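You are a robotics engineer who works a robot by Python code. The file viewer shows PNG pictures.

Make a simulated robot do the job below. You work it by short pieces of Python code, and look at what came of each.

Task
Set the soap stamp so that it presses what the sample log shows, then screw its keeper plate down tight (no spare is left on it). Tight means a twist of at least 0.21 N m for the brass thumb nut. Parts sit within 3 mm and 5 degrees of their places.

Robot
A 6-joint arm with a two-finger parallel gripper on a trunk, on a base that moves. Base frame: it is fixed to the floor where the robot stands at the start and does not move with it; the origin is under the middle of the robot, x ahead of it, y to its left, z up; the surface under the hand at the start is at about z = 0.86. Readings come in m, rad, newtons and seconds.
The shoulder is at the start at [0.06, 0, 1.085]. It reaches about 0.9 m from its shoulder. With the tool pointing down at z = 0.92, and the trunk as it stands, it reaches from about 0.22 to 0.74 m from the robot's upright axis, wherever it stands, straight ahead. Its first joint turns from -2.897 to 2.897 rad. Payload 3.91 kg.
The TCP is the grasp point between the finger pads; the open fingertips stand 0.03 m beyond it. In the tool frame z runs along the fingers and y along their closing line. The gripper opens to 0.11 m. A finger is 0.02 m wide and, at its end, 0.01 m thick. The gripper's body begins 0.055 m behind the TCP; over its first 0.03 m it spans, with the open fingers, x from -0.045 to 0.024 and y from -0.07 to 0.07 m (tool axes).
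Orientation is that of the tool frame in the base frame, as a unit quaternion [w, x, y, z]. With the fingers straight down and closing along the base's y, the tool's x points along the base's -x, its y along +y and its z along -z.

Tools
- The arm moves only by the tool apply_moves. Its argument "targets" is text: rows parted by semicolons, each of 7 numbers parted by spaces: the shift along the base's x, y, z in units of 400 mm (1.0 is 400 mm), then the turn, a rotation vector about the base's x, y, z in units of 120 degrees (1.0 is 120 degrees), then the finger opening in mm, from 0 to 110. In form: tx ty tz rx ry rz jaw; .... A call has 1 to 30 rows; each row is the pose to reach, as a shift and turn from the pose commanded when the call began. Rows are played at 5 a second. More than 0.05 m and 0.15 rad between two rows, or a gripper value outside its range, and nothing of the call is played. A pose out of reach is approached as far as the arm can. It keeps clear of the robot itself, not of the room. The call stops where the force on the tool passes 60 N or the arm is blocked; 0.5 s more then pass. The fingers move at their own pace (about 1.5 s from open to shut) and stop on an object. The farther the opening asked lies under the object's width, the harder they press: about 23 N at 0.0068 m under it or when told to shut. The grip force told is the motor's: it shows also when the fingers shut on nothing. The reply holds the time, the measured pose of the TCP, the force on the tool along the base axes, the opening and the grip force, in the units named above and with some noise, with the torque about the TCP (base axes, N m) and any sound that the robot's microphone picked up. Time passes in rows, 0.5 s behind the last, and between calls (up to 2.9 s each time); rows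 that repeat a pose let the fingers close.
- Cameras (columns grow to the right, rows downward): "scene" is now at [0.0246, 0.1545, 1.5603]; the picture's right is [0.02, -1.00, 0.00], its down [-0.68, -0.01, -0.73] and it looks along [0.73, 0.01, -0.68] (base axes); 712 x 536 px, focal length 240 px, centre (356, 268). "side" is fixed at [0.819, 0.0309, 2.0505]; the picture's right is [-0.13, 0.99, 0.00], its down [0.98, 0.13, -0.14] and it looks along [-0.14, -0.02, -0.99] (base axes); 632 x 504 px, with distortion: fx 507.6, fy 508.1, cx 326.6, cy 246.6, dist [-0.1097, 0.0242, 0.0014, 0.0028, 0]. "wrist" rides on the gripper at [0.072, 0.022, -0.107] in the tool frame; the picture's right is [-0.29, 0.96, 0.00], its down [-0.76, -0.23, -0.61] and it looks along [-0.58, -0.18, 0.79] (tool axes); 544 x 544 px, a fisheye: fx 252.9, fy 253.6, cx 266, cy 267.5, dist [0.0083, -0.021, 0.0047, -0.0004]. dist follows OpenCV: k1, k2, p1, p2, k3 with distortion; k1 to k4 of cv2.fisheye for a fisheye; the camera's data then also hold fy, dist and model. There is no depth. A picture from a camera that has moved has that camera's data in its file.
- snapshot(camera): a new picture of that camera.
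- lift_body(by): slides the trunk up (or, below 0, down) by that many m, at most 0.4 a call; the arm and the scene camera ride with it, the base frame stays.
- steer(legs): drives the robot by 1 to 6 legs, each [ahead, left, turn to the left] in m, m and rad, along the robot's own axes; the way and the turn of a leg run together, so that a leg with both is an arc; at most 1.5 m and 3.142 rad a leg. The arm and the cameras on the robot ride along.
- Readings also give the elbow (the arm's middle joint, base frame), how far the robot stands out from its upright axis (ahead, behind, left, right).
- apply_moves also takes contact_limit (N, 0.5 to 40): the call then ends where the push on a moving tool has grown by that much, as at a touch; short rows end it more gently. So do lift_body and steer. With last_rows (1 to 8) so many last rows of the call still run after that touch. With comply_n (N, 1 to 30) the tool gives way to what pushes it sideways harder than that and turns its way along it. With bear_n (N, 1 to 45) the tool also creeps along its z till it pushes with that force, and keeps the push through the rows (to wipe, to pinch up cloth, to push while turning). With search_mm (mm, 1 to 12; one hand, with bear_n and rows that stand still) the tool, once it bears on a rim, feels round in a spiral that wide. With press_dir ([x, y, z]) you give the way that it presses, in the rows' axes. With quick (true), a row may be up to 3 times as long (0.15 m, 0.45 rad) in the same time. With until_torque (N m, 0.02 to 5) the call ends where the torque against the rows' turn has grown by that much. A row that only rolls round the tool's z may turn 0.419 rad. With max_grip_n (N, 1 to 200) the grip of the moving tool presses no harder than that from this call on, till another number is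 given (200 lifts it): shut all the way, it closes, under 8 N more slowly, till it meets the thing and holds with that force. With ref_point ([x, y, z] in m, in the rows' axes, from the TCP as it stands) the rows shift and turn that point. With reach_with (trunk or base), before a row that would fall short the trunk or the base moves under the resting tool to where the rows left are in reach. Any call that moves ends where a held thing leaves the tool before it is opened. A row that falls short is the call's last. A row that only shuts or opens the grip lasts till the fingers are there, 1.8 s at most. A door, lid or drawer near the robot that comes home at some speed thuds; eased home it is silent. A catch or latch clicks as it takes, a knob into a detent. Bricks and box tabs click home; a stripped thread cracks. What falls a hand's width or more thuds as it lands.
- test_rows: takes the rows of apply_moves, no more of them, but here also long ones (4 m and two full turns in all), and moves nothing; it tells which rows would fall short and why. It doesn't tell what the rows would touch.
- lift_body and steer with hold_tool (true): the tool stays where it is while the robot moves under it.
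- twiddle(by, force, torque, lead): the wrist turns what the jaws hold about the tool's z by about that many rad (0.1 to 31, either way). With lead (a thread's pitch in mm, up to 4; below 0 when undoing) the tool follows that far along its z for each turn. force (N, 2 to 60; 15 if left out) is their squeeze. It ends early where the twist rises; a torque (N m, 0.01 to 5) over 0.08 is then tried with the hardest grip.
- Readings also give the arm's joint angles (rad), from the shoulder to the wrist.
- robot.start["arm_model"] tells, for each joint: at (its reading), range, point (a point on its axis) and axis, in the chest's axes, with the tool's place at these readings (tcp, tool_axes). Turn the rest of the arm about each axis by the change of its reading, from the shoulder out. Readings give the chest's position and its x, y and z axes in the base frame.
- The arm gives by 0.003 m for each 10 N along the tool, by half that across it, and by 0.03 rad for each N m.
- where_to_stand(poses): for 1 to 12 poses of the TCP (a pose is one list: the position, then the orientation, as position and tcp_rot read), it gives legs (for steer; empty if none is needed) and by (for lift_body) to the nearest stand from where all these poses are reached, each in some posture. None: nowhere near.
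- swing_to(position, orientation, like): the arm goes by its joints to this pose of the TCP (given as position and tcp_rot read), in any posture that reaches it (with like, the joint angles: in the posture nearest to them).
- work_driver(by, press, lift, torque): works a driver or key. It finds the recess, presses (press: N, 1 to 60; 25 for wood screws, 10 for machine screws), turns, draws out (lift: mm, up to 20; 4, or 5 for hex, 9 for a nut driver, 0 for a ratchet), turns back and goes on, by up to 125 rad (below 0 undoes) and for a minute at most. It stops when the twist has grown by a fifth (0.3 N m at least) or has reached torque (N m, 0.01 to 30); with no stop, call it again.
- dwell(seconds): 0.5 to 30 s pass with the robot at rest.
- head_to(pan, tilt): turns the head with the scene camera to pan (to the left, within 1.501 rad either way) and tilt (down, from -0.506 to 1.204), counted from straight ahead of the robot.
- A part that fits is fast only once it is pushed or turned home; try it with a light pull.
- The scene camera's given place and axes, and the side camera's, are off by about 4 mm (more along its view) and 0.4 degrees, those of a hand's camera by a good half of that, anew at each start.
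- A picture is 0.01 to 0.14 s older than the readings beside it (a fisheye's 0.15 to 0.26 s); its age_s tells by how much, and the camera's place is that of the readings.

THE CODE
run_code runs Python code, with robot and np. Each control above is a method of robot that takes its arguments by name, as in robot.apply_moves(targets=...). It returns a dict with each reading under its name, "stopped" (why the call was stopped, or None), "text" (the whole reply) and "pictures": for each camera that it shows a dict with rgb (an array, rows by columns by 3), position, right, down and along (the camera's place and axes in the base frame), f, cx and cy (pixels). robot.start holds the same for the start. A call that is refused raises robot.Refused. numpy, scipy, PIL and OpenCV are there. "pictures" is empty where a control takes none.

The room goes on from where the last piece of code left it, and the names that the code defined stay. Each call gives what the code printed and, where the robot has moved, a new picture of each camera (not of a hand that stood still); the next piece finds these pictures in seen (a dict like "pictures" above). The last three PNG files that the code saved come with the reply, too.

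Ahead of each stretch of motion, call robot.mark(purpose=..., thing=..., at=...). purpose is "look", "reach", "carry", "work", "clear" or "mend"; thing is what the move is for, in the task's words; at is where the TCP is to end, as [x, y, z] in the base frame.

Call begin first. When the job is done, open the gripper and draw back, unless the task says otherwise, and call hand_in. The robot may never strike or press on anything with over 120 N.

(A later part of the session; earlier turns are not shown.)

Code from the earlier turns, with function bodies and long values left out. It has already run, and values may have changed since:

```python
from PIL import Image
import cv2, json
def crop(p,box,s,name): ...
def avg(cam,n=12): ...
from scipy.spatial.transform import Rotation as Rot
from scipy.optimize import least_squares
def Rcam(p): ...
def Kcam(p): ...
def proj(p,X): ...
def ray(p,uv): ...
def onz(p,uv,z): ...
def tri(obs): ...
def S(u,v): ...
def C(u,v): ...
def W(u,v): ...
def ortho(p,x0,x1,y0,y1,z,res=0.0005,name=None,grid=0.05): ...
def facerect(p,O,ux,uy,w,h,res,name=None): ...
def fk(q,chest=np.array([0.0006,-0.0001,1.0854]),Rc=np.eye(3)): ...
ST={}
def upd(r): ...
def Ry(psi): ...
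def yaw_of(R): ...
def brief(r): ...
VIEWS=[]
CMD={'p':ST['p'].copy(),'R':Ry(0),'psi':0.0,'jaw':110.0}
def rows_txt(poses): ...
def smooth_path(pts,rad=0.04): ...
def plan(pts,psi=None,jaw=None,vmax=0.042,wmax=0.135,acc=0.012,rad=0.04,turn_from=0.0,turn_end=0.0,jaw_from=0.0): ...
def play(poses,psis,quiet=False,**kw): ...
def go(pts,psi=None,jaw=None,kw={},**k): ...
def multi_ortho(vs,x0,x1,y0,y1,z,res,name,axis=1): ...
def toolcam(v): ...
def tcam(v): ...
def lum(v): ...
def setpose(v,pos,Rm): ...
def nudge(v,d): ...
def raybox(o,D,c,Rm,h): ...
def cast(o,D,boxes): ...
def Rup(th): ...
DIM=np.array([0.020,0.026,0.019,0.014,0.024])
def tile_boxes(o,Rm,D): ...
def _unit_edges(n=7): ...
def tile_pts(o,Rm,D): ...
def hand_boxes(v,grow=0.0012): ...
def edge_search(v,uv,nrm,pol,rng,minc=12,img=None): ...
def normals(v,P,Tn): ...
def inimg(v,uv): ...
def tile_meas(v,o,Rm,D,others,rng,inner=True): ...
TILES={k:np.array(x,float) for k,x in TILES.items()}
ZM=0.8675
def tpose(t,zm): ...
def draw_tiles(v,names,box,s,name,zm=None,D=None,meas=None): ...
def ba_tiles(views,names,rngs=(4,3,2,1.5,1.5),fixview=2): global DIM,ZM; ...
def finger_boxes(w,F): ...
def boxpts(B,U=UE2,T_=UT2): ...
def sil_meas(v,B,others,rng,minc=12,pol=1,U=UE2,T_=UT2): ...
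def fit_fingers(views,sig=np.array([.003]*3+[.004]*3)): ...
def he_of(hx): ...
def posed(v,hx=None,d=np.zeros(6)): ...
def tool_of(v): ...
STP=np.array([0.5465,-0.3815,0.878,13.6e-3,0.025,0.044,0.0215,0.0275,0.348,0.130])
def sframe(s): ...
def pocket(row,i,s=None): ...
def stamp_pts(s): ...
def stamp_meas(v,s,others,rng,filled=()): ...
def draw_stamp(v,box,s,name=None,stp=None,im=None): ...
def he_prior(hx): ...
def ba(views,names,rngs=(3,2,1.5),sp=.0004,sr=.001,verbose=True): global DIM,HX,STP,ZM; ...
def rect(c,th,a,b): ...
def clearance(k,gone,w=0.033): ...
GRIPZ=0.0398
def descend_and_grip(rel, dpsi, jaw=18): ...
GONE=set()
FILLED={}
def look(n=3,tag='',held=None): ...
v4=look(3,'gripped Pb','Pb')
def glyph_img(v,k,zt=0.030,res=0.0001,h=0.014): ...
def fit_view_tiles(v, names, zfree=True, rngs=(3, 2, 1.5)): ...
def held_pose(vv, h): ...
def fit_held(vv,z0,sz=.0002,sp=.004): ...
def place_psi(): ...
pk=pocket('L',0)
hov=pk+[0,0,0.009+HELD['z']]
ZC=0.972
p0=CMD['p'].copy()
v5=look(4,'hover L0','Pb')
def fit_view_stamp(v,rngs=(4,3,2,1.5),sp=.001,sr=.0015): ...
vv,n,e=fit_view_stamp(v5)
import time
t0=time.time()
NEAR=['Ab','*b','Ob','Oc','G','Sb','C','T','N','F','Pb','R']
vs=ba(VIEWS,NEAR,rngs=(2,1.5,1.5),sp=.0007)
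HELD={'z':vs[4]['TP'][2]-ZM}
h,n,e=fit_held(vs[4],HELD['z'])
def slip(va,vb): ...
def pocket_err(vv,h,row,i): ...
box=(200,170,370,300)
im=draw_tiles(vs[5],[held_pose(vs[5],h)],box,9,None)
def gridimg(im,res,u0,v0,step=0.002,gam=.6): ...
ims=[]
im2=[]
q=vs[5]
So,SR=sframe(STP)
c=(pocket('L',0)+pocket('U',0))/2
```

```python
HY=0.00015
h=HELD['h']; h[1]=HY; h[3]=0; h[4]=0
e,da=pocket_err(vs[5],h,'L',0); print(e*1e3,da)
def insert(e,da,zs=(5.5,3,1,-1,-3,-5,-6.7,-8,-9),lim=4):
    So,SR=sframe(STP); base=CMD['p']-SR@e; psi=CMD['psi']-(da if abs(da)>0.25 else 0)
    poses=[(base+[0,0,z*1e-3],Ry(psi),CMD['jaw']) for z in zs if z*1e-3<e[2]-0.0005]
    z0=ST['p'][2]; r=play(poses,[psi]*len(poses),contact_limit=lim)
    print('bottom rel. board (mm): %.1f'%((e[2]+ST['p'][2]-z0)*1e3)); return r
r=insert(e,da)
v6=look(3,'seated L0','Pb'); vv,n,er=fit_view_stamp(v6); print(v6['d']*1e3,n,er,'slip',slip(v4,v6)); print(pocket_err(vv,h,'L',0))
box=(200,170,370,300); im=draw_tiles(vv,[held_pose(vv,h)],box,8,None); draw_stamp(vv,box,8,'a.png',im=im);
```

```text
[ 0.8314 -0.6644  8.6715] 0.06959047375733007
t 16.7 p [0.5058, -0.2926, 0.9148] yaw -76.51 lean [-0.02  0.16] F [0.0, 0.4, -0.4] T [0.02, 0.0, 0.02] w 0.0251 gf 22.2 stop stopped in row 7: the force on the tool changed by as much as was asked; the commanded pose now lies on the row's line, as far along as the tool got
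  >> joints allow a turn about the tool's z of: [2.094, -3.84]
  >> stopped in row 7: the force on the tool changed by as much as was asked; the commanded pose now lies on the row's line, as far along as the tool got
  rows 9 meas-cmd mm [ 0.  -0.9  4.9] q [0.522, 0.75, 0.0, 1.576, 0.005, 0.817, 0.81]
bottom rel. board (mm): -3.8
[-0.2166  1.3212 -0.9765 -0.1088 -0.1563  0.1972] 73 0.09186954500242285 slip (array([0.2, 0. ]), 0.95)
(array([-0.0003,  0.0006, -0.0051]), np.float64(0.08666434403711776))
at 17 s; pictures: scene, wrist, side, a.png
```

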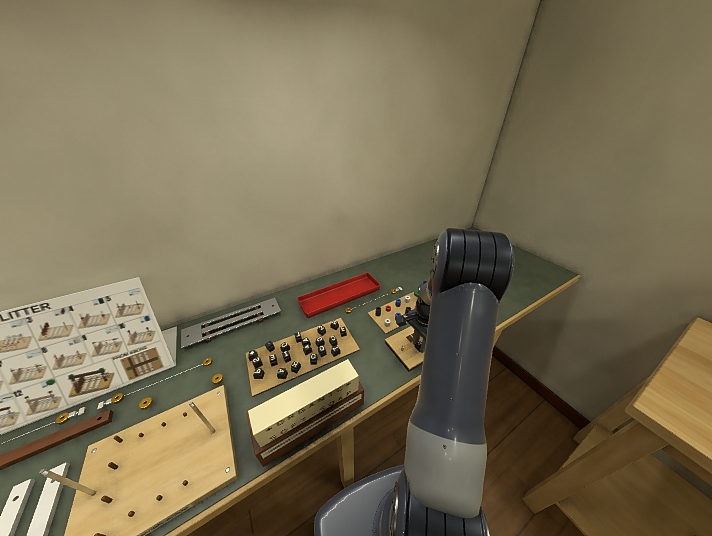

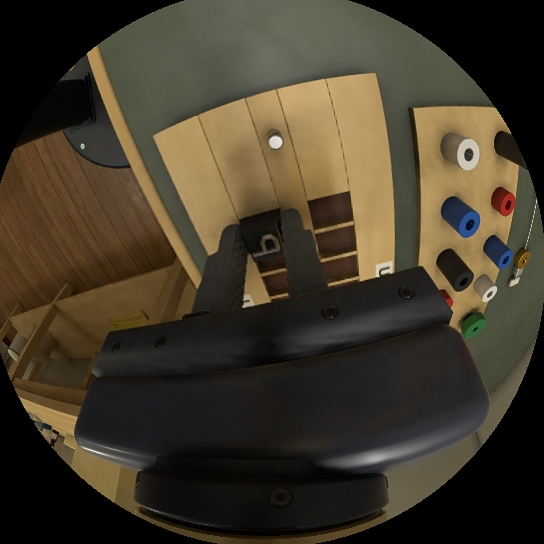

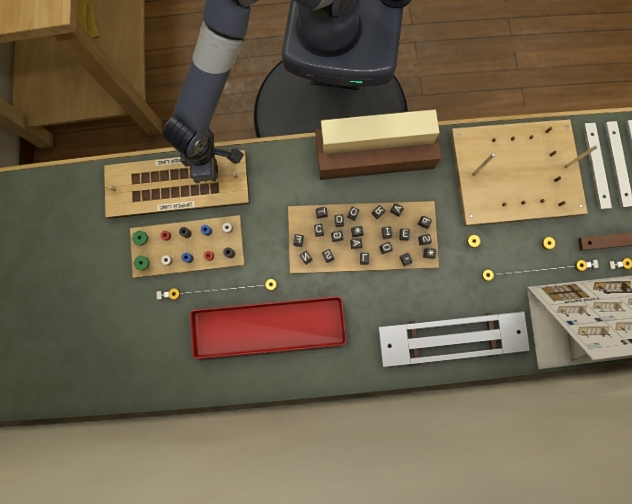

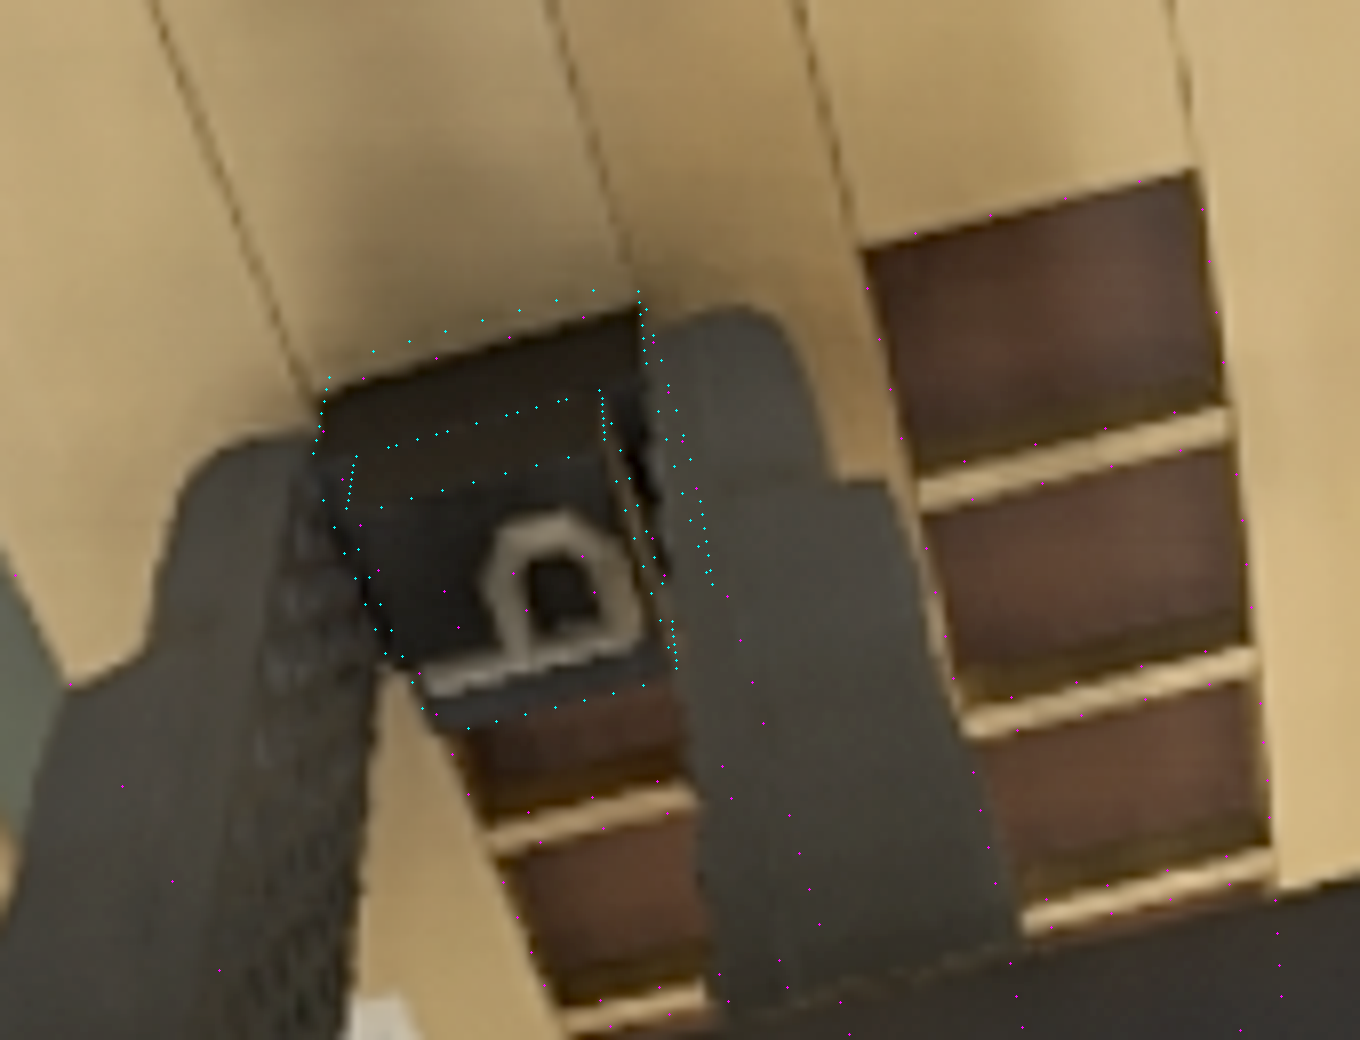

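```python
def after_stop(zmeas=None): CMD['p'][2]=ST['p'][2] if zmeas is None else zmeas
after_stop(vv['TP'][2]+0.0003)
SLOT={'Pb':('L',0),'Sb':('L',8),'*b':('U',8),'Ob':('L',7),'Oa':('U',7),'N':('U',3),'F':('L',6),'R':('U',6),'T':('L',5),'G':('U',5),'-':('L',4),'Aa':('U',4),'Sa':('L',3),'Oc':('L',2),'I':('U',2),'Ab':('L',1),'C':('U',1),'*a':('U',0)}
for row in 'UL': print(row,''.join(k[0] for i in range(8,-1,-1) for k in SLOT if SLOT[k]==(row,i)))
gone={'Pb'}; 
print({k:clearance(k,gone,0.031) for k in SLOT if k not in gone})
order=[]
while len(gone)<18:
    c=[k for k in SLOT if k not in gone and clearance(k,gone,0.031)[0]>=4.0]
    k=max(c,key=lambda k:SLOT[k][1]); order.append((k,SLOT[k],clearance(k,gone,0.031))); gone.add(k)
print(order)
SYM=set(['Sa','Sb','Oa','Ob','Oc','N','I','-','*a','*b'])
def pick_psi(k):
    th=TILES[k][2]; up=STP[3]*1e3
    th=up+(((th-up+90)%180)-90 if k in SYM else ((th-up+170)%360)-170)
    return th-90
NAME=lambda k:{'*':'star','-':'hyphen'}.get(k[0],'letter '+k[0])
def release(k,up=0.036):
    p=CMD['p'].copy(); robot.mark(purpose="clear",thing=NAME(k),at=(p+[0,0,up]).tolist())
    poses=[(p+[0,0,z],CMD['R'],31) for z in(0,0,0.005,0.017,0.029,up)]
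    r=play(poses,[CMD['psi']]*len(poses)); row,i=SLOT[k]; FILLED[(0 if row=='U' else 9)+i]=k; return r
def via(a,b):
    t=(-0.035-a[1])/(b[1]-a[1])
    if 0<t<1 and a[0]+t*(b[0]-a[0])<0.572: return [[0.58,-0.06,ZC]]
    return []
TSIG={k:(0.0004 if k in NEAR else 0.0015) for k in TILES}
def fit_mat(v,rngs=(5,3,2,1.5)):
    names=[k for k in TILES if k not in v['gone'] and np.linalg.norm(TILES[k][:2]-posed(v)['position'][:2])<0.115]
    t0=np.concatenate([TILES[k]*[1,1,1e-3] for k in names]) if names else np.zeros(0); x=np.r_[np.zeros(6),t0]; sg=np.concatenate([[TSIG[k],TSIG[k],TSIG[k]*2] for k in names]) if names else np.zeros(0)
    d0=np.r_[(v['cmd'][0]-v['tp'])*.5,0,0,0]; x[:6]=d0
    for rng in rngs:
        vv=posed(v,None,x[:6]); TT=dict(TILES); TT.update({k:x[6+3*j:9+3*j]*[1,1,1e3] for j,k in enumerate(names)})
        hb=hand_boxes(vv,.0006)+([(vv['TP']+vv['TR']@[0,0,0.026],vv['TR'],np.array([.013,.015,.018]))] if v['held'] else []); M=[]
        for j,k in enumerate(names):
            oth=hb+[b for kk in TT if kk!=k and kk not in v['gone'] and np.linalg.norm(TT[kk][:2]-TT[k][:2])<0.07 for b in tile_boxes(*tpose(TT[kk],ZM),DIM+[.002,.002,.002,0,.003])]
            m=tile_meas(vv,*tpose(TT[k],ZM),DIM,oth,rng,inner=rng<2.5)
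            if len(m[0])>4: M.append((j,)+m)
        def res(x):
            vv=posed(v,None,x[:6])
            return np.concatenate([((proj(vv,tile_pts(*tpose(x[6+3*j:9+3*j]*[1,1,1e3],ZM),DIM)[0][idx])-q)*n).sum(1)*w/.4 for j,idx,q,n,w in M]+[(x[:6]-d0)/np.array([.0007]*3+[.0012]*3),(x[6:]-t0)/sg])
        s=least_squares(res,x,loss='soft_l1',x_scale=1e-3,max_nfev=10); x=s.x
    cnt={}
    for j,idx,q,n,w in M:
        k=names[j]; cnt[k]=len(idx)
        if len(idx)>25: TILES[k]=x[6+3*j:9+3*j]*[1,1,1e3]; TSIG[k]=0.0004
    v['d']=x[:6].copy(); return posed(v,None,x[:6]),cnt,np.median(np.abs(s.fun))*.4
def approach(k):
    o=tpose(TILES[k],ZM)[0]; robot.mark(purpose="reach",thing=NAME(k),at=(o+[0,0,GRIPZ]).tolist())
    p0=CMD['p']; hv=np.array([o[0],o[1],0.944]); 
    r=go([[p0[0],p0[1],ZC]]+via(p0,hv)+[[hv[0],hv[1],ZC],hv],psi=pick_psi(k),jaw=31,rad=0.03,turn_end=0.01)
    v=look(3,'hover '+k); vv,cnt,e=fit_mat(v); o=tpose(TILES[k],ZM)[0]
    rel=o+[0,0,GRIPZ]-vv['TP']; dpsi=((pick_psi(k)-yaw_of(Rot.from_matrix(vv['TR']))+180)%360)-180
    print('true-cmd',(vv['TP']-CMD['p'])*1e3,'cnt',cnt,'err %.2f'%e,'rel',rel*1e3,'dpsi %.2f'%dpsi,'clear',clearance(k,GONE,0.031))
    return vv,rel,dpsi,cnt.get(k,0)
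r=release('Pb'); v=look(3,'released Pb'); crop(v,(170,110,400,300),5,'a.png')
vv,rel,dpsi,cnt=approach('Sb')
draw_tiles(vv,[k for k in TILES if k not in GONE],(110,30,430,290),4,'b.png');
```

```text
U *ORGANIC*
L SOFT-SOAP
{'Sb': (np.float64(13.7), 'G'), '*b': (np.float64(7.5), 'Ab'), 'Ob': (np.float64(3.2), 'Oc'), 'Oa': (np.float64(7.8), 'I'), 'N': (np.float64(1.2), 'F'), 'F': (np.float64(4.5), 'N'), 'R': (np.float64(5.1), 'Aa'), 'T': (np.float64(3.1), 'Oc'), 'G': (np.float64(4.1), 'C'), '-': (np.float64(10.8), 'Oa'), 'Aa': (np.float64(5.8), 'R'), 'Sa': (np.float64(11.1), 'E'), 'Oc': (np.float64(0.6), 'G'), 'I': (np.float64(-2.0), 'Oa'), 'Ab': (np.float64(4.0), 'G'), 'C': (np.float64(4.3), 'T'), '*a': (np.float64(6.3), 'Sa')}
[('Sb', ('L', 8), (np.float64(13.7), 'G')), ('*b', ('U', 8), (np.float64(7.5), 'Ab')), ('Oa', ('U', 7), (np.float64(7.8), 'I')), ('F', ('L', 6), (np.float64(4.5), 'N')), ('R', ('U', 6), (np.float64(5.1), 'Aa')), ('G', ('U', 5), (np.float64(4.1), 'C')), ('-', ('L', 4), (np.float64(18.2), 'E')), ('Aa', ('U', 4), (np.float64(23.1), 'E')), ('N', ('U', 3), (np.float64(36.9), 'C')), ('Sa', ('L', 3), (np.float64(11.1), 'E')), ('Oc', ('L', 2), (np.float64(12.8), 'Ob')), ('Ob', ('L', 7), (np.float64(35.3), 'Ab')), ('T', ('L', 5), (np.float64(16.9), 'C')), ('I', ('U', 2), (np.float64(17.4), 'E')), ('Ab', ('L', 1), (np.float64(12.7), 'L')), ('C', ('U', 1), (np.float64(87.1), 'L')), ('*a', ('U', 0), (np.float64(30.2), 'E'))]
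t 18.5 p [0.5049, -0.2916, 0.9506] yaw -76.51 lean [-0.02  0.16] F [-0.2, 0.7, 0.0] T [0.0, 0.0, 0.01] w 0.0308 gf 0.0 stop None
  >> joints allow a turn about the tool's z of: [2.094, -3.84]
  rows 6 meas-cmd mm [-0.9  0.1  0.5] q [0.524, 0.679, 0.0, 1.559, 0.003, 0.906, 0.81]
t 21.9 p [0.6724, 0.0102, 0.9459] yaw -55.79 lean [-0.05 -0.1 ] F [-0.4, -0.5, 0.3] T [0.03, -0.02, 0.0] w 0.0308 gf 0.0 stop None
  >> joints allow a turn about the tool's z of: [1.745, -4.014]
  rows 12 meas-cmd mm [-0.   0.9  1.9] q [-0.138, 0.93, 0.0, 1.096, -0.002, 1.115, 1.112]
true-cmd [0.7563 2.0795 2.0328] cnt {'Oa': 46, 'I': 45, 'R': 52, 'L': 18, 'Ab': 33, '*b': 53, 'Ob': 68, 'Oc': 69, 'G': 66, 'C': 58} err 0.11 rel [ -0.7563  -2.0795 -37.5809] dpsi -0.16 clear (np.float64(13.6), 'G')
at 22 s; pictures: scene, wrist, side, a.png, b.png
```

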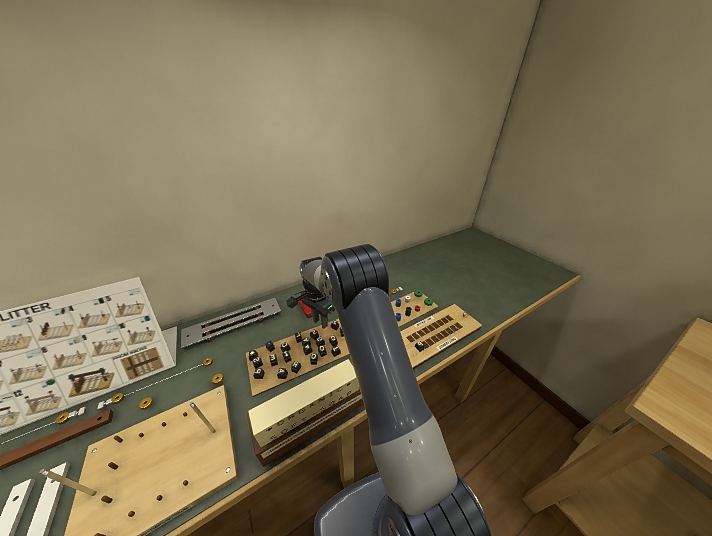

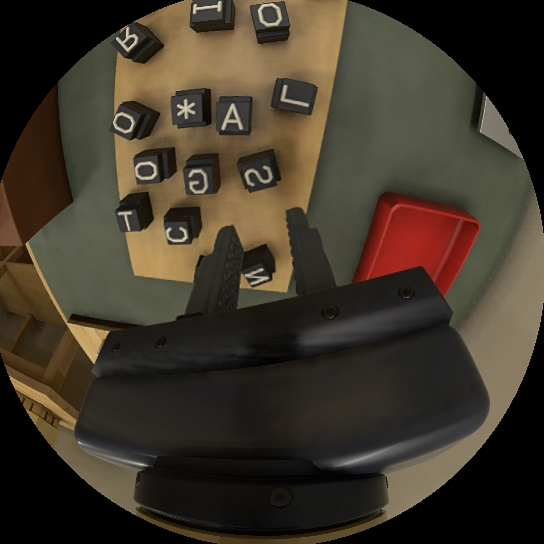

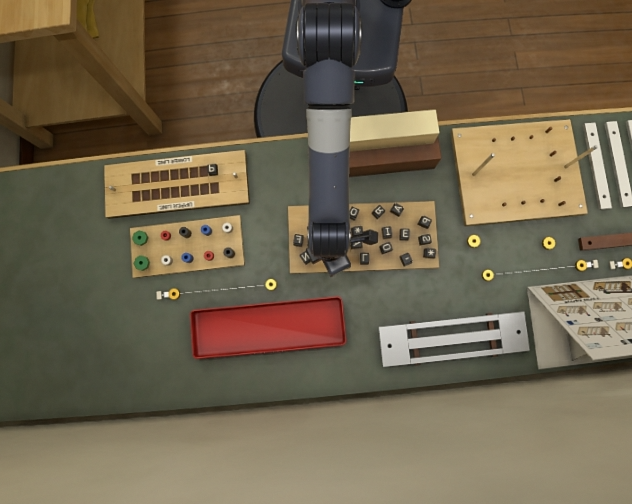

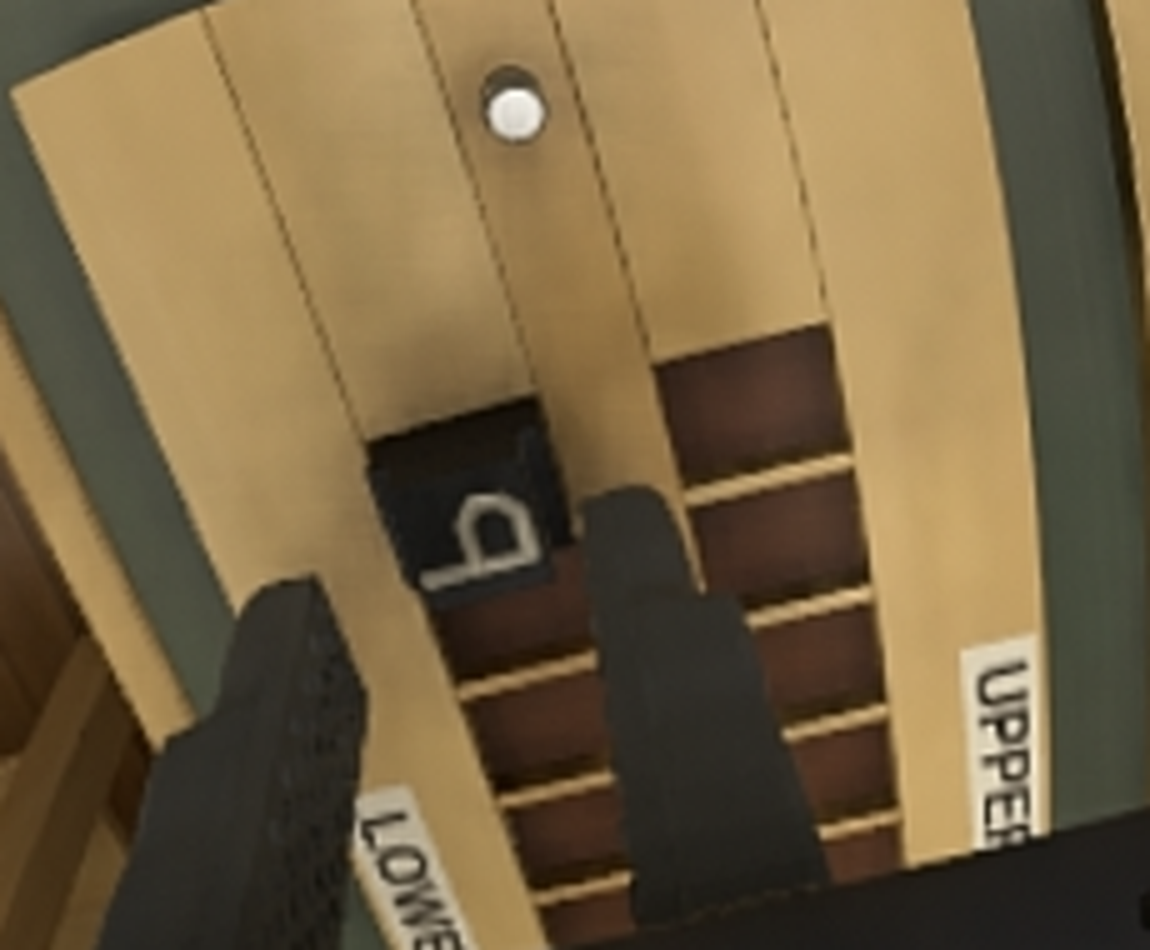

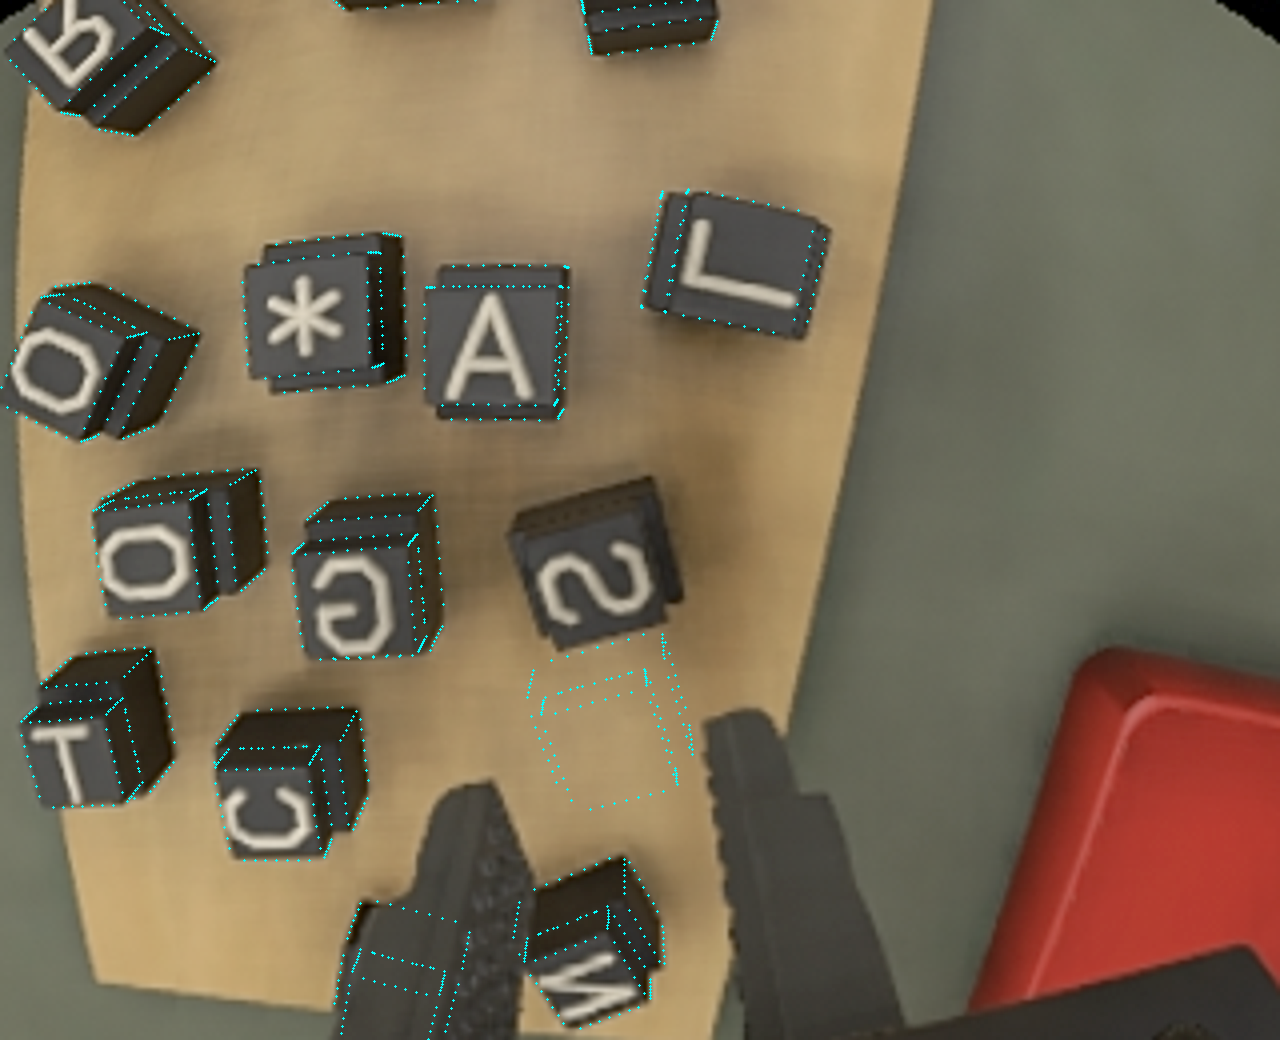

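```python
v=VIEWS[-1]
g=onz(vv,[258.5,176],ZM+0.028)[0]; print(g)
old=TILES['Sb'].copy(); TILES['Sb'][:2]=g[:2]; TSIG['Sb']=0.003
for u in VIEWS[:-1]: u['gone']=set(u['gone'])|{'Sb'}
vv,cnt,e=fit_mat(v); print(cnt,e,old,TILES['Sb'])
print({k:clearance(k,GONE,0.031) for k in SLOT if k not in GONE})
draw_tiles(vv,[k for k in TILES if k not in GONE],(110,30,430,290),4,'b.png');
sd=avg('side',3); ortho(sd,0.42,0.95,-0.6,0.6,0.88,0.0008,'a.png');
```

```text
[0.6614 0.0376 0.8967]
{'Oa': 46, 'I': 45, 'R': 52, 'L': 18, 'Ab': 33, '*b': 53, 'Ob': 69, 'Oc': 69, 'G': 66, 'Sb': 44, 'C': 58} 0.0978434899269162 [ 0.6724  0.0093 34.0608] [ 0.6612  0.0376 33.2089]
{'Sb': (np.float64(2.4), 'G'), '*b': (np.float64(7.7), 'Ab'), 'Ob': (np.float64(3.5), 'Oc'), 'Oa': (np.float64(9.2), 'I'), 'N': (np.float64(1.2), 'F'), 'F': (np.float64(4.5), 'N'), 'R': (np.float64(4.9), 'Aa'), 'T': (np.float64(2.9), 'Oc'), 'G': (np.float64(4.3), 'C'), '-': (np.float64(11.1), 'Oa'), 'Aa': (np.float64(5.9), 'R'), 'Sa': (np.float64(11.1), 'E'), 'Oc': (np.float64(0.6), 'G'), 'I': (np.float64(-1.5), 'Oa'), 'Ab': (np.float64(4.0), 'Sb'), 'C': (np.float64(4.0), 'T'), '*a': (np.float64(6.3), 'Sa')}
at 22 s; pictures: b.png, a.png
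```

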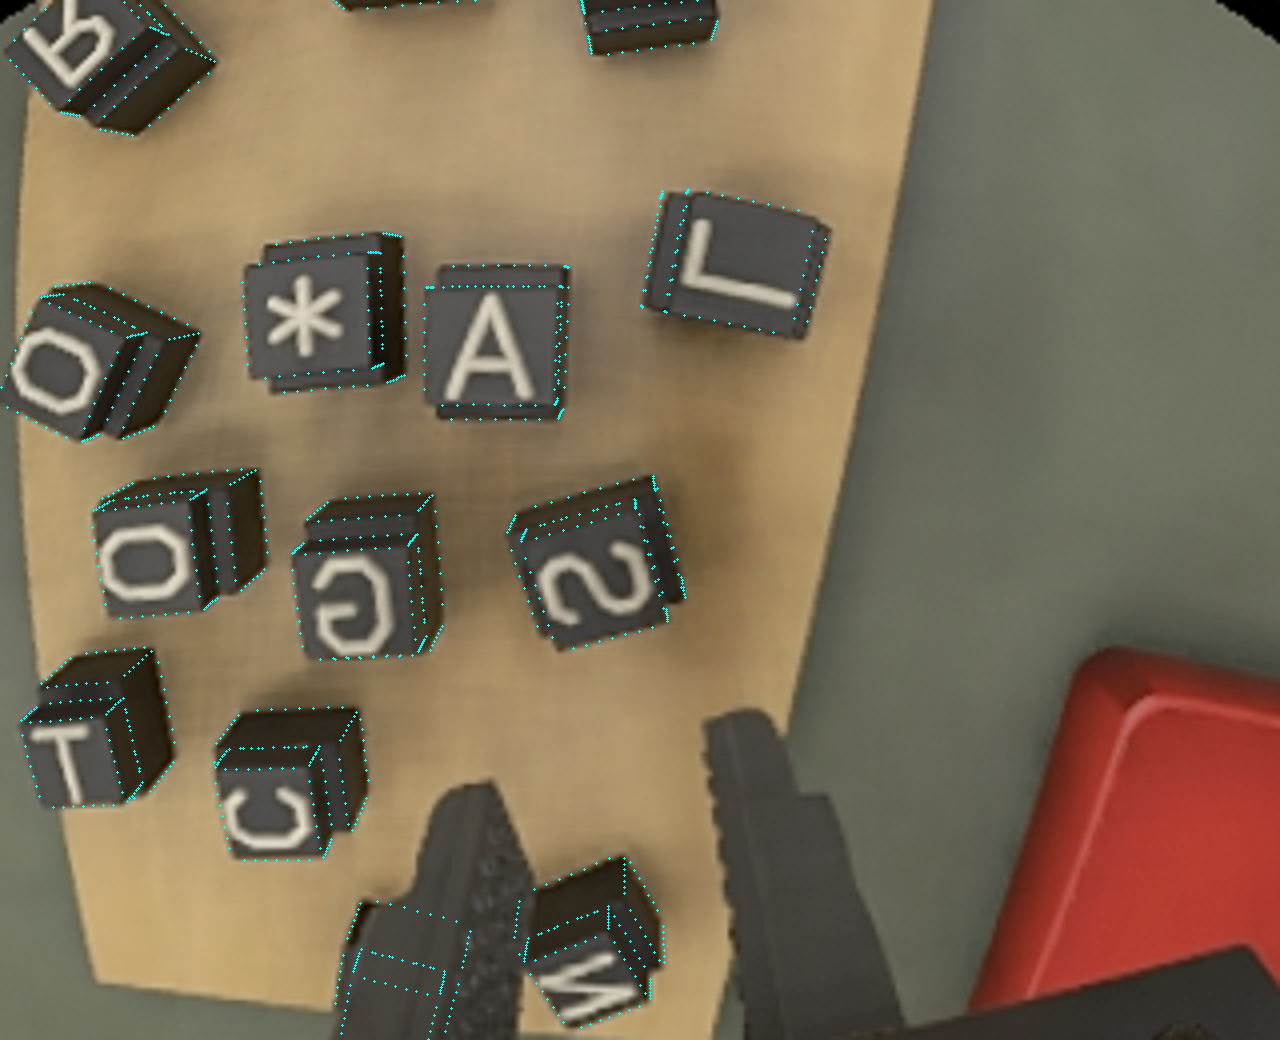

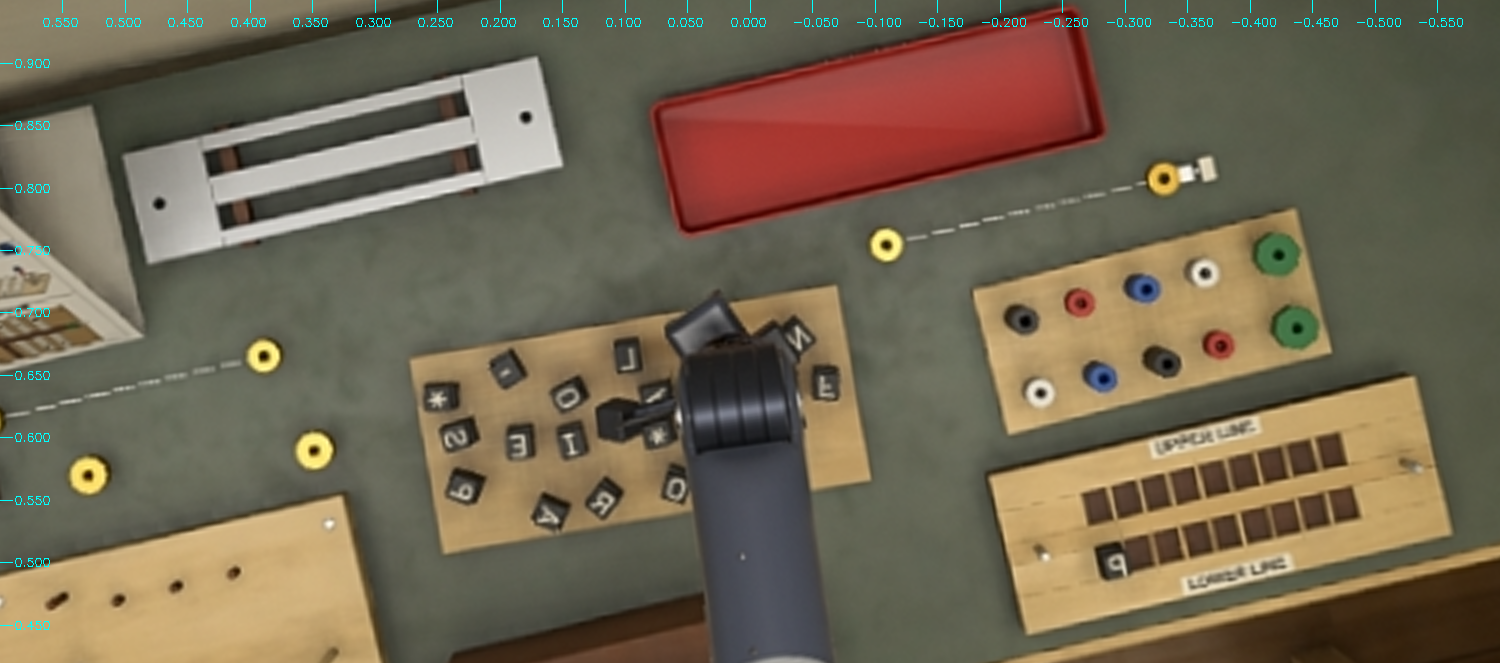

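```python
def measure_pick(k):
    v=look(3,'hover '+k); vv,cnt,e=fit_mat(v); o=tpose(TILES[k],ZM)[0]
    rel=o+[0,0,GRIPZ]-vv['TP']; dpsi=((pick_psi(k)-yaw_of(Rot.from_matrix(vv['TR']))+180)%360)-180
    print('PICK',k,'true-cmd',np.round((vv['TP']-CMD['p'])*1e3,1),'cnt',cnt,'err %.2f'%e,'rel',np.round(rel*1e3,1),'dpsi %.2f'%dpsi,'clear',clearance(k,GONE,0.031))
    return vv,rel,dpsi,cnt.get(k,0)
def fit_held(vv,z0,sz=.0002):
    h=np.array([0,HY,z0,0,0.]); hb=hand_boxes(vv,0.0003)
    for rng in(4,3,2,1.5):
        idx,q,n,w=tile_meas(vv,*held_pose(vv,h),DIM,hb,rng,inner=rng<3.5)
        def res(h): return np.r_[((proj(vv,tile_pts(*held_pose(vv,h),DIM)[0][idx])-q)*n).sum(1)*w/.3,h[0]/.003,(h[1]-HY)/.00003,(h[2]-z0)/sz,h[3]/.001,h[4]/.001]
        s=least_squares(res,h,loss='soft_l1',x_scale=1e-3); h=s.x
    return h,len(idx),np.median(np.abs(s.fun))*.3
def grip(k,rel,dpsi):
    r=descend_and_grip(rel,dpsi)
    assert not r['stopped'] and 0.0243<r['gripper_width']<0.026,'bad grip'
    GONE.add(k); v=look(3,'gripped '+k,k); vv,cnt,e=fit_mat(v); h,n,e2=fit_held(vv,vv['TP'][2]-ZM)
    HELD.update(k=k,h=h,v=v,vv=vv); print('HELD',np.round(h[:3]*1e3,2),n,'%.2f'%e2,'true-cmd',np.round((vv['TP']-CMD['p'])*1e3,1),'nb',len(cnt))
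    return n
BIAS=np.array([-0.0005,0.0002,0.0])
def carry(k):
    row,i=SLOT[k]; h=HELD['h']; Rt=Ry(place_psi()); pk=pocket(row,i); hov=pk+[0,0,0.008]-Rt.apply(h[:3])-BIAS
    robot.mark(purpose="carry",thing=NAME(k),at=(hov-[0,0,0.014]).tolist())
    p0=CMD['p'].copy(); zc=ZC+0.004
    r=go([[p0[0],p0[1],zc]]+[[a,b,zc] for a,b,c in via(p0,hov)]+[[hov[0],hov[1],zc],hov],psi=place_psi(),rad=0.022,turn_from=0.04,turn_end=0.036)
    assert not r['stopped'] and r['gripper_width']>0.024
    return measure_place(k)
def measure_place(k,tag='hover'):
    row,i=SLOT[k]; h=HELD['h']
    v=look(3,tag+' %s%d'%(row,i),k); v['d']=np.r_[(CMD['p']+BIAS-v['tp'])*.5,0,0,0]; vv,n,er=fit_view_stamp(v); e,da=pocket_err(vv,h,row,i); sl=slip(HELD['v'],v)
    print('PLACE',k,'true-cmd',np.round((vv['TP']-CMD['p'])*1e3,1),'n',n,'err %.2f'%er,'e',np.round(e*1e3,2),'da %.2f'%da,'slip',sl)
    return vv,e,da,sl
def show_place(vv,name='a.png',box=(150,130,400,320),s=5):
    im=draw_tiles(vv,[held_pose(vv,HELD['h'])],box,s,None); return draw_stamp(vv,box,s,name,im=im)
k='Sb'; o=tpose(TILES[k],ZM)[0]; robot.mark(purpose="reach",thing=NAME(k),at=(o+[0,0,GRIPZ]).tolist())
rel=o+[0,0,GRIPZ]-vv['TP']
r=go([CMD['p']+[rel[0],rel[1],-0.006]],psi=CMD['psi']-1.0)
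vv,rel,dpsi,cnt=measure_pick(k)
assert cnt>15 and np.linalg.norm(rel[:2])<0.004
n=grip(k,rel,dpsi)
draw_tiles(HELD['vv'],[held_pose(HELD['vv'],HELD['h'])]+[k for k in TILES if k not in GONE],(150,110,400,320),5,'b.png')
vv,e,da,sl=carry(k); show_place(vv);
```

```text
t 23.0 p [0.6595, 0.0368, 0.9394] yaw -56.87 lean [-0.1   0.05] F [0.6, -0.4, 0.0] T [0.0, -0.03, -0.01] w 0.0308 gf 0.0 stop None
  >> joints allow a turn about the tool's z of: [1.745, -4.189]
  rows 3 meas-cmd mm [-1.   1.3  1.4] q [-0.187, 0.922, 0.0, 1.138, 0.0, 1.082, 1.18]
PICK Sb true-cmd [-0.5  0.3  1.6] cnt {'-': 31, 'E': 14, 'Oa': 21, 'I': 63, 'Aa': 20, 'R': 68, 'L': 46, 'Ab': 40, '*b': 56, 'Ob': 68, 'Oc': 64, 'G': 52, 'Sb': 44} err 0.09 rel [  1.3   1.9 -31.2] dpsi -0.20 clear (np.float64(2.4), 'G')
t 24.6 p [0.6618, 0.0371, 0.907] yaw -56.87 lean [-0.1   0.05] F [-0.5, 0.2, -0.1] T [0.02, -0.01, 0.02] w 0.0308 gf 0.1 stop None
  >> joints allow a turn about the tool's z of: [1.745, -4.189]
  rows 4 meas-cmd mm [-0.  -0.3  0.2] q [-0.187, 0.977, 0.0, 1.14, 0.0, 1.026, 1.18]
t 25.5 p [0.6614, 0.0367, 0.9078] yaw -56.97 lean [-0.21 -0.15] F [-0.4, -0.7, 0.9] T [0.01, -0.01, 0.03] w 0.025 gf 22.2 stop None
  >> mean force: [0.22, -0.05, -0.01]
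  >> joints allow a turn about the tool's z of: [1.745, -4.189]
  rows 1 meas-cmd mm [-0.4 -0.7  1. ] q [-0.187, 0.979, 0.0, 1.134, -0.002, 1.03, 1.18]
HELD [ 1.03  0.13 39.56] 12 0.16 true-cmd [ 0.1 -0.3  1.6] nb 9
t 30.2 p [0.5487, -0.4817, 0.9259] yaw -76.76 lean [-0.27  0.21] F [0.7, 0.1, 0.0] T [0.02, 0.0, 0.01] w 0.025 gf 22.4 stop None
  >> joints allow a turn about the tool's z of: [2.443, -3.491]
  rows 18 meas-cmd mm [-2.3  0.7  0.9] q [0.761, 1.059, 0.0, 0.908, 0.0, 1.18, 0.576]
PLACE Sb true-cmd [-1.6 -2.1  0.6] n 213 err 0.22 e [ 1.71 -1.79  8.65] da -0.13 slip (array([0., 0.]), 0.96)
at 30 s; pictures: scene, wrist, side, b.png, a.png
```

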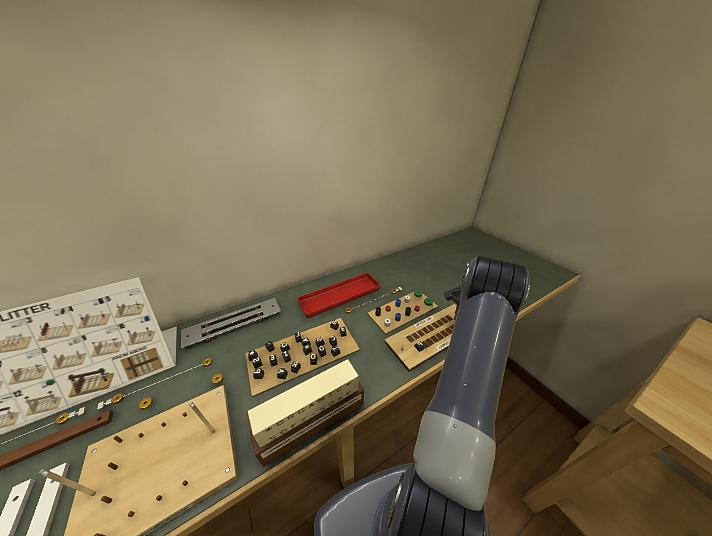

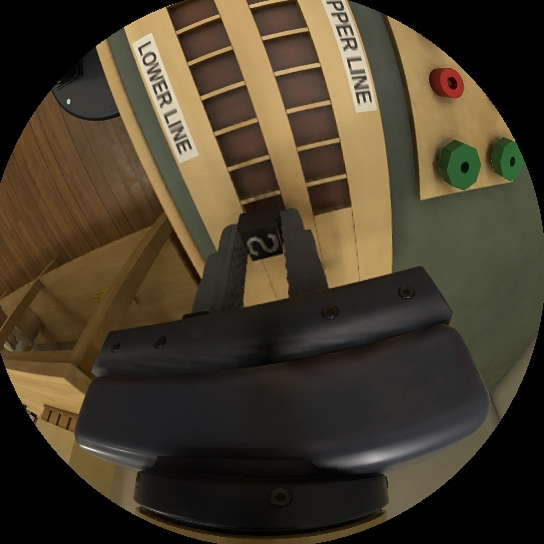

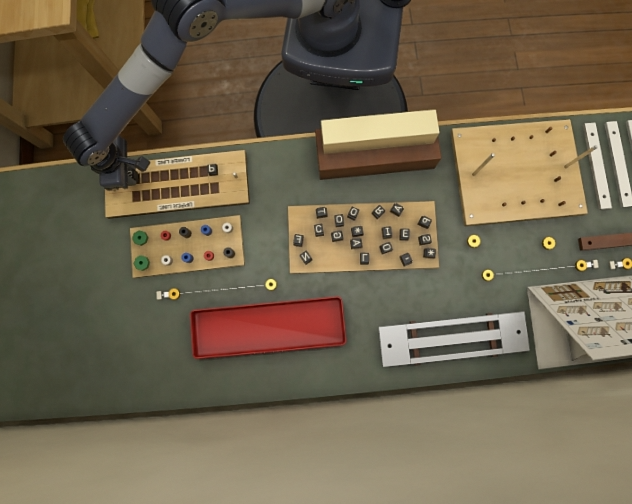

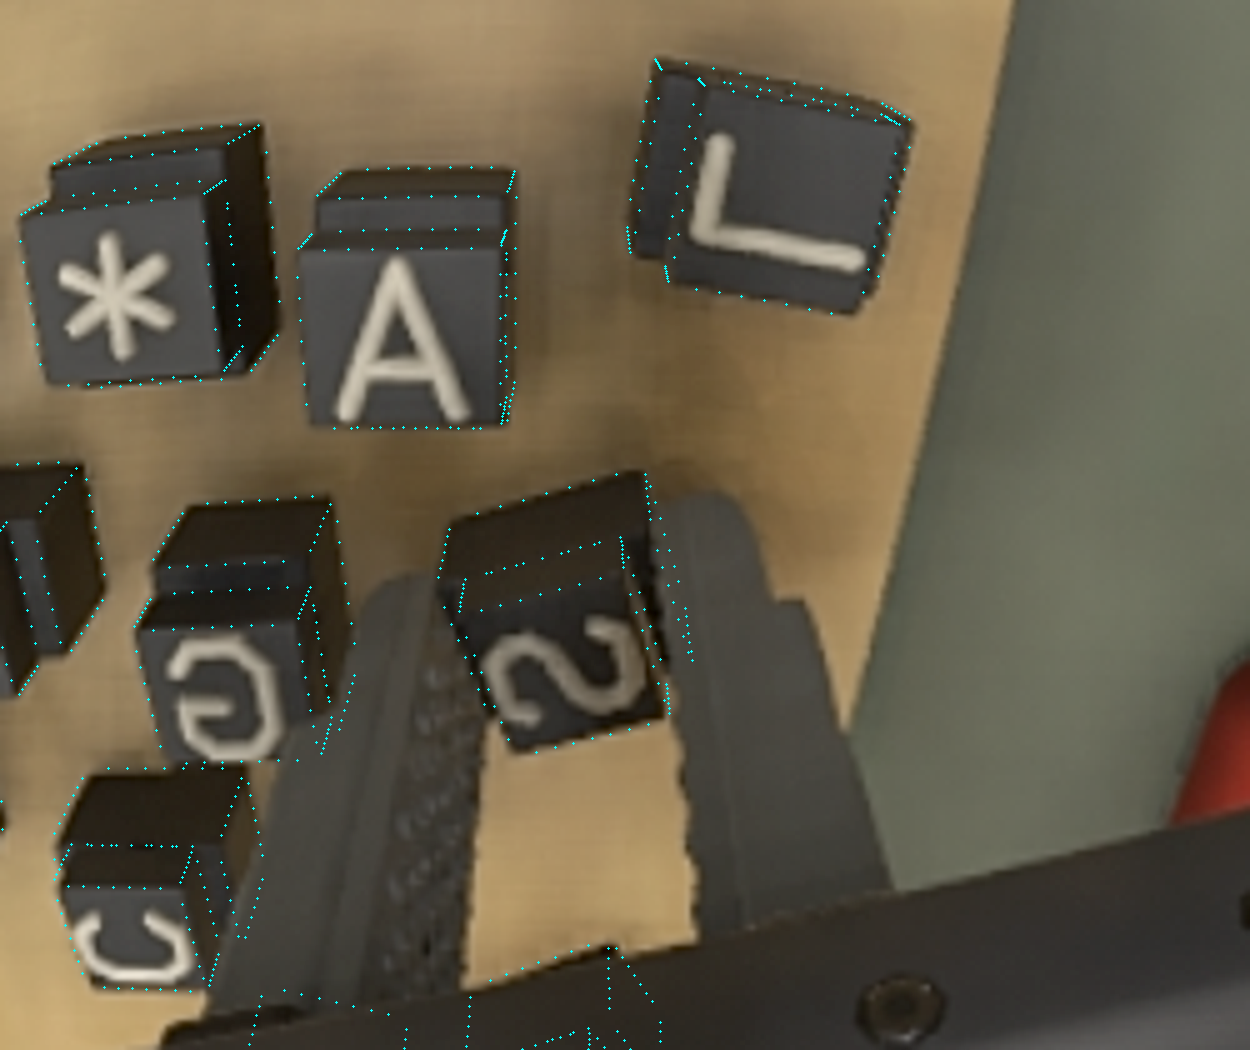

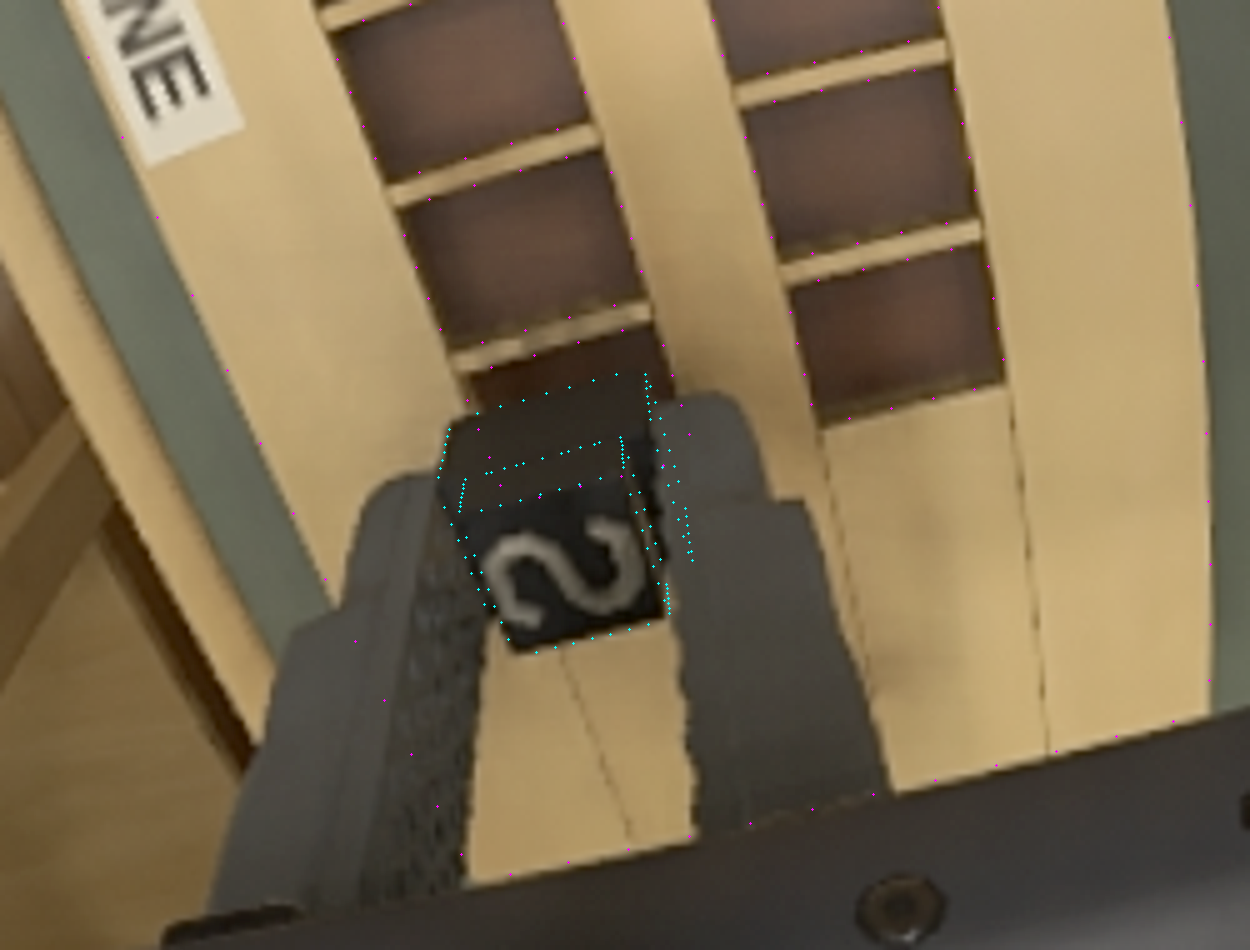

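```python
def ba_stamp(views,rngs=(2,1.5)):
    global STP
    nv=len(views); x=np.r_[np.concatenate([v['d'] for v in views]),STP]; s0=STP.copy()
    for rng in rngs:
        MS=[]
        for i,v in enumerate(views):
            vv=posed(v,None,x[6*i:6*i+6]); st=x[6*nv:]
            oth=hand_boxes(vv)+([(vv['TP']+vv['TR']@[0,0,0.026],vv['TR'],np.array([.012,.014,.017]))] if v['held'] else [])
            oth+=[(pocket('UL'[j//9],j%9,st)+[0,0,.010],sframe(st)[1],np.array([.011,.014,.013])) for j in v['filled']]
            MS.append(stamp_meas(vv,st,oth,rng,v['filled']))
        def res(x):
            SP=stamp_pts(x[6*nv:])[0]; o=[]
            for i,(v,(idx,q,n,w)) in enumerate(zip(views,MS)):
                o.append(((proj(posed(v,None,x[6*i:6*i+6]),SP[idx])-q)*n).sum(1)*w/.4*(0.4 if v['tp'][2]>1.1 else 1)); o.append(x[6*i:6*i+6]/np.array([.0008]*3+[.0012]*3))
            return np.concatenate(o+[(x[6*nv:]-s0)/.003])
        s=least_squares(res,x,loss='soft_l1',x_scale=1e-3,max_nfev=10); x=s.x
    STP=x[6*nv:].copy()
    for i,v in enumerate(views): v['d']=x[6*i:6*i+6].copy()
    print('STP',np.round(STP*1e3,2),'med %.3f'%(np.median(np.abs(s.fun))*.4)); print(np.round(x[:6*nv].reshape(-1,6)*1e3,2))
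SV=[v for v in VIEWS if v['tp'][1]<-0.15]
for v in SV: v.setdefault('d',np.zeros(6))
ba_stamp(SV)
vv,n,er=fit_view_stamp(VIEWS[-1]); e,da=pocket_err(vv,HELD['h'],*SLOT[k]); print(e*1e3,da,er,(vv['TP']-CMD['p'])*1e3)
def lower_to_rim(e,da,z=0.0018):
    So,SR=sframe(STP); base=CMD['p']-SR@e; psi=CMD['psi']-(da if abs(da)>0.25 else 0); p0=CMD['p'].copy(); tgt=base+[0,0,z]
    poses=[(p0+(tgt-p0)*f,Ry(psi),CMD['jaw']) for f in(0.4,0.8,1.0)]
    return play(poses,[psi]*3)
r=lower_to_rim(e,da); vv,e,da,sl=measure_place(k,'rim'); show_place(vv);
```

```text
STP [ 548.96 -380.72  879.02   13.39   24.05   44.11   21.27   27.27  350.39  130.16] med 0.042
[[-0.15 -0.08 -0.06  0.13  0.06 -0.26]
 [ 0.05  1.01 -0.34  0.72 -0.03 -0.07]
 [-0.12 -1.54  1.18  0.24 -0.14 -0.14]
 [-0.45  1.56 -0.    0.18 -0.23  0.01]
 [ 0.71  0.08 -1.5   0.21 -0.2  -0.27]
 [ 0.11 -1.38  0.35  0.76  0.19  0.85]]
[ 2.13   -1.8067  7.6403] -0.10216243154826543 0.03680393954129041 [-2.1904 -0.6882  1.2049]
t 31.1 p [0.5521, -0.4801, 0.9192] yaw -76.76 lean [-0.27  0.21] F [-0.5, 0.1, 0.0] T [-0.02, -0.02, 0.01] w 0.025 gf 22.8 stop None
  >> joints allow a turn about the tool's z of: [2.443, -3.491]
  rows 3 meas-cmd mm [-0.2 -0.2  0. ] q [0.757, 1.072, 0.0, 0.906, 0.0, 1.169, 0.581]
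PLACE Sb true-cmd [-0.9 -1.2  2.1] n 207 err 0.03 e [0.8  1.13 2.68] da -0.09 slip (array([0., 0.]), 0.97)
at 31 s; pictures: scene, wrist, side, a.png
```

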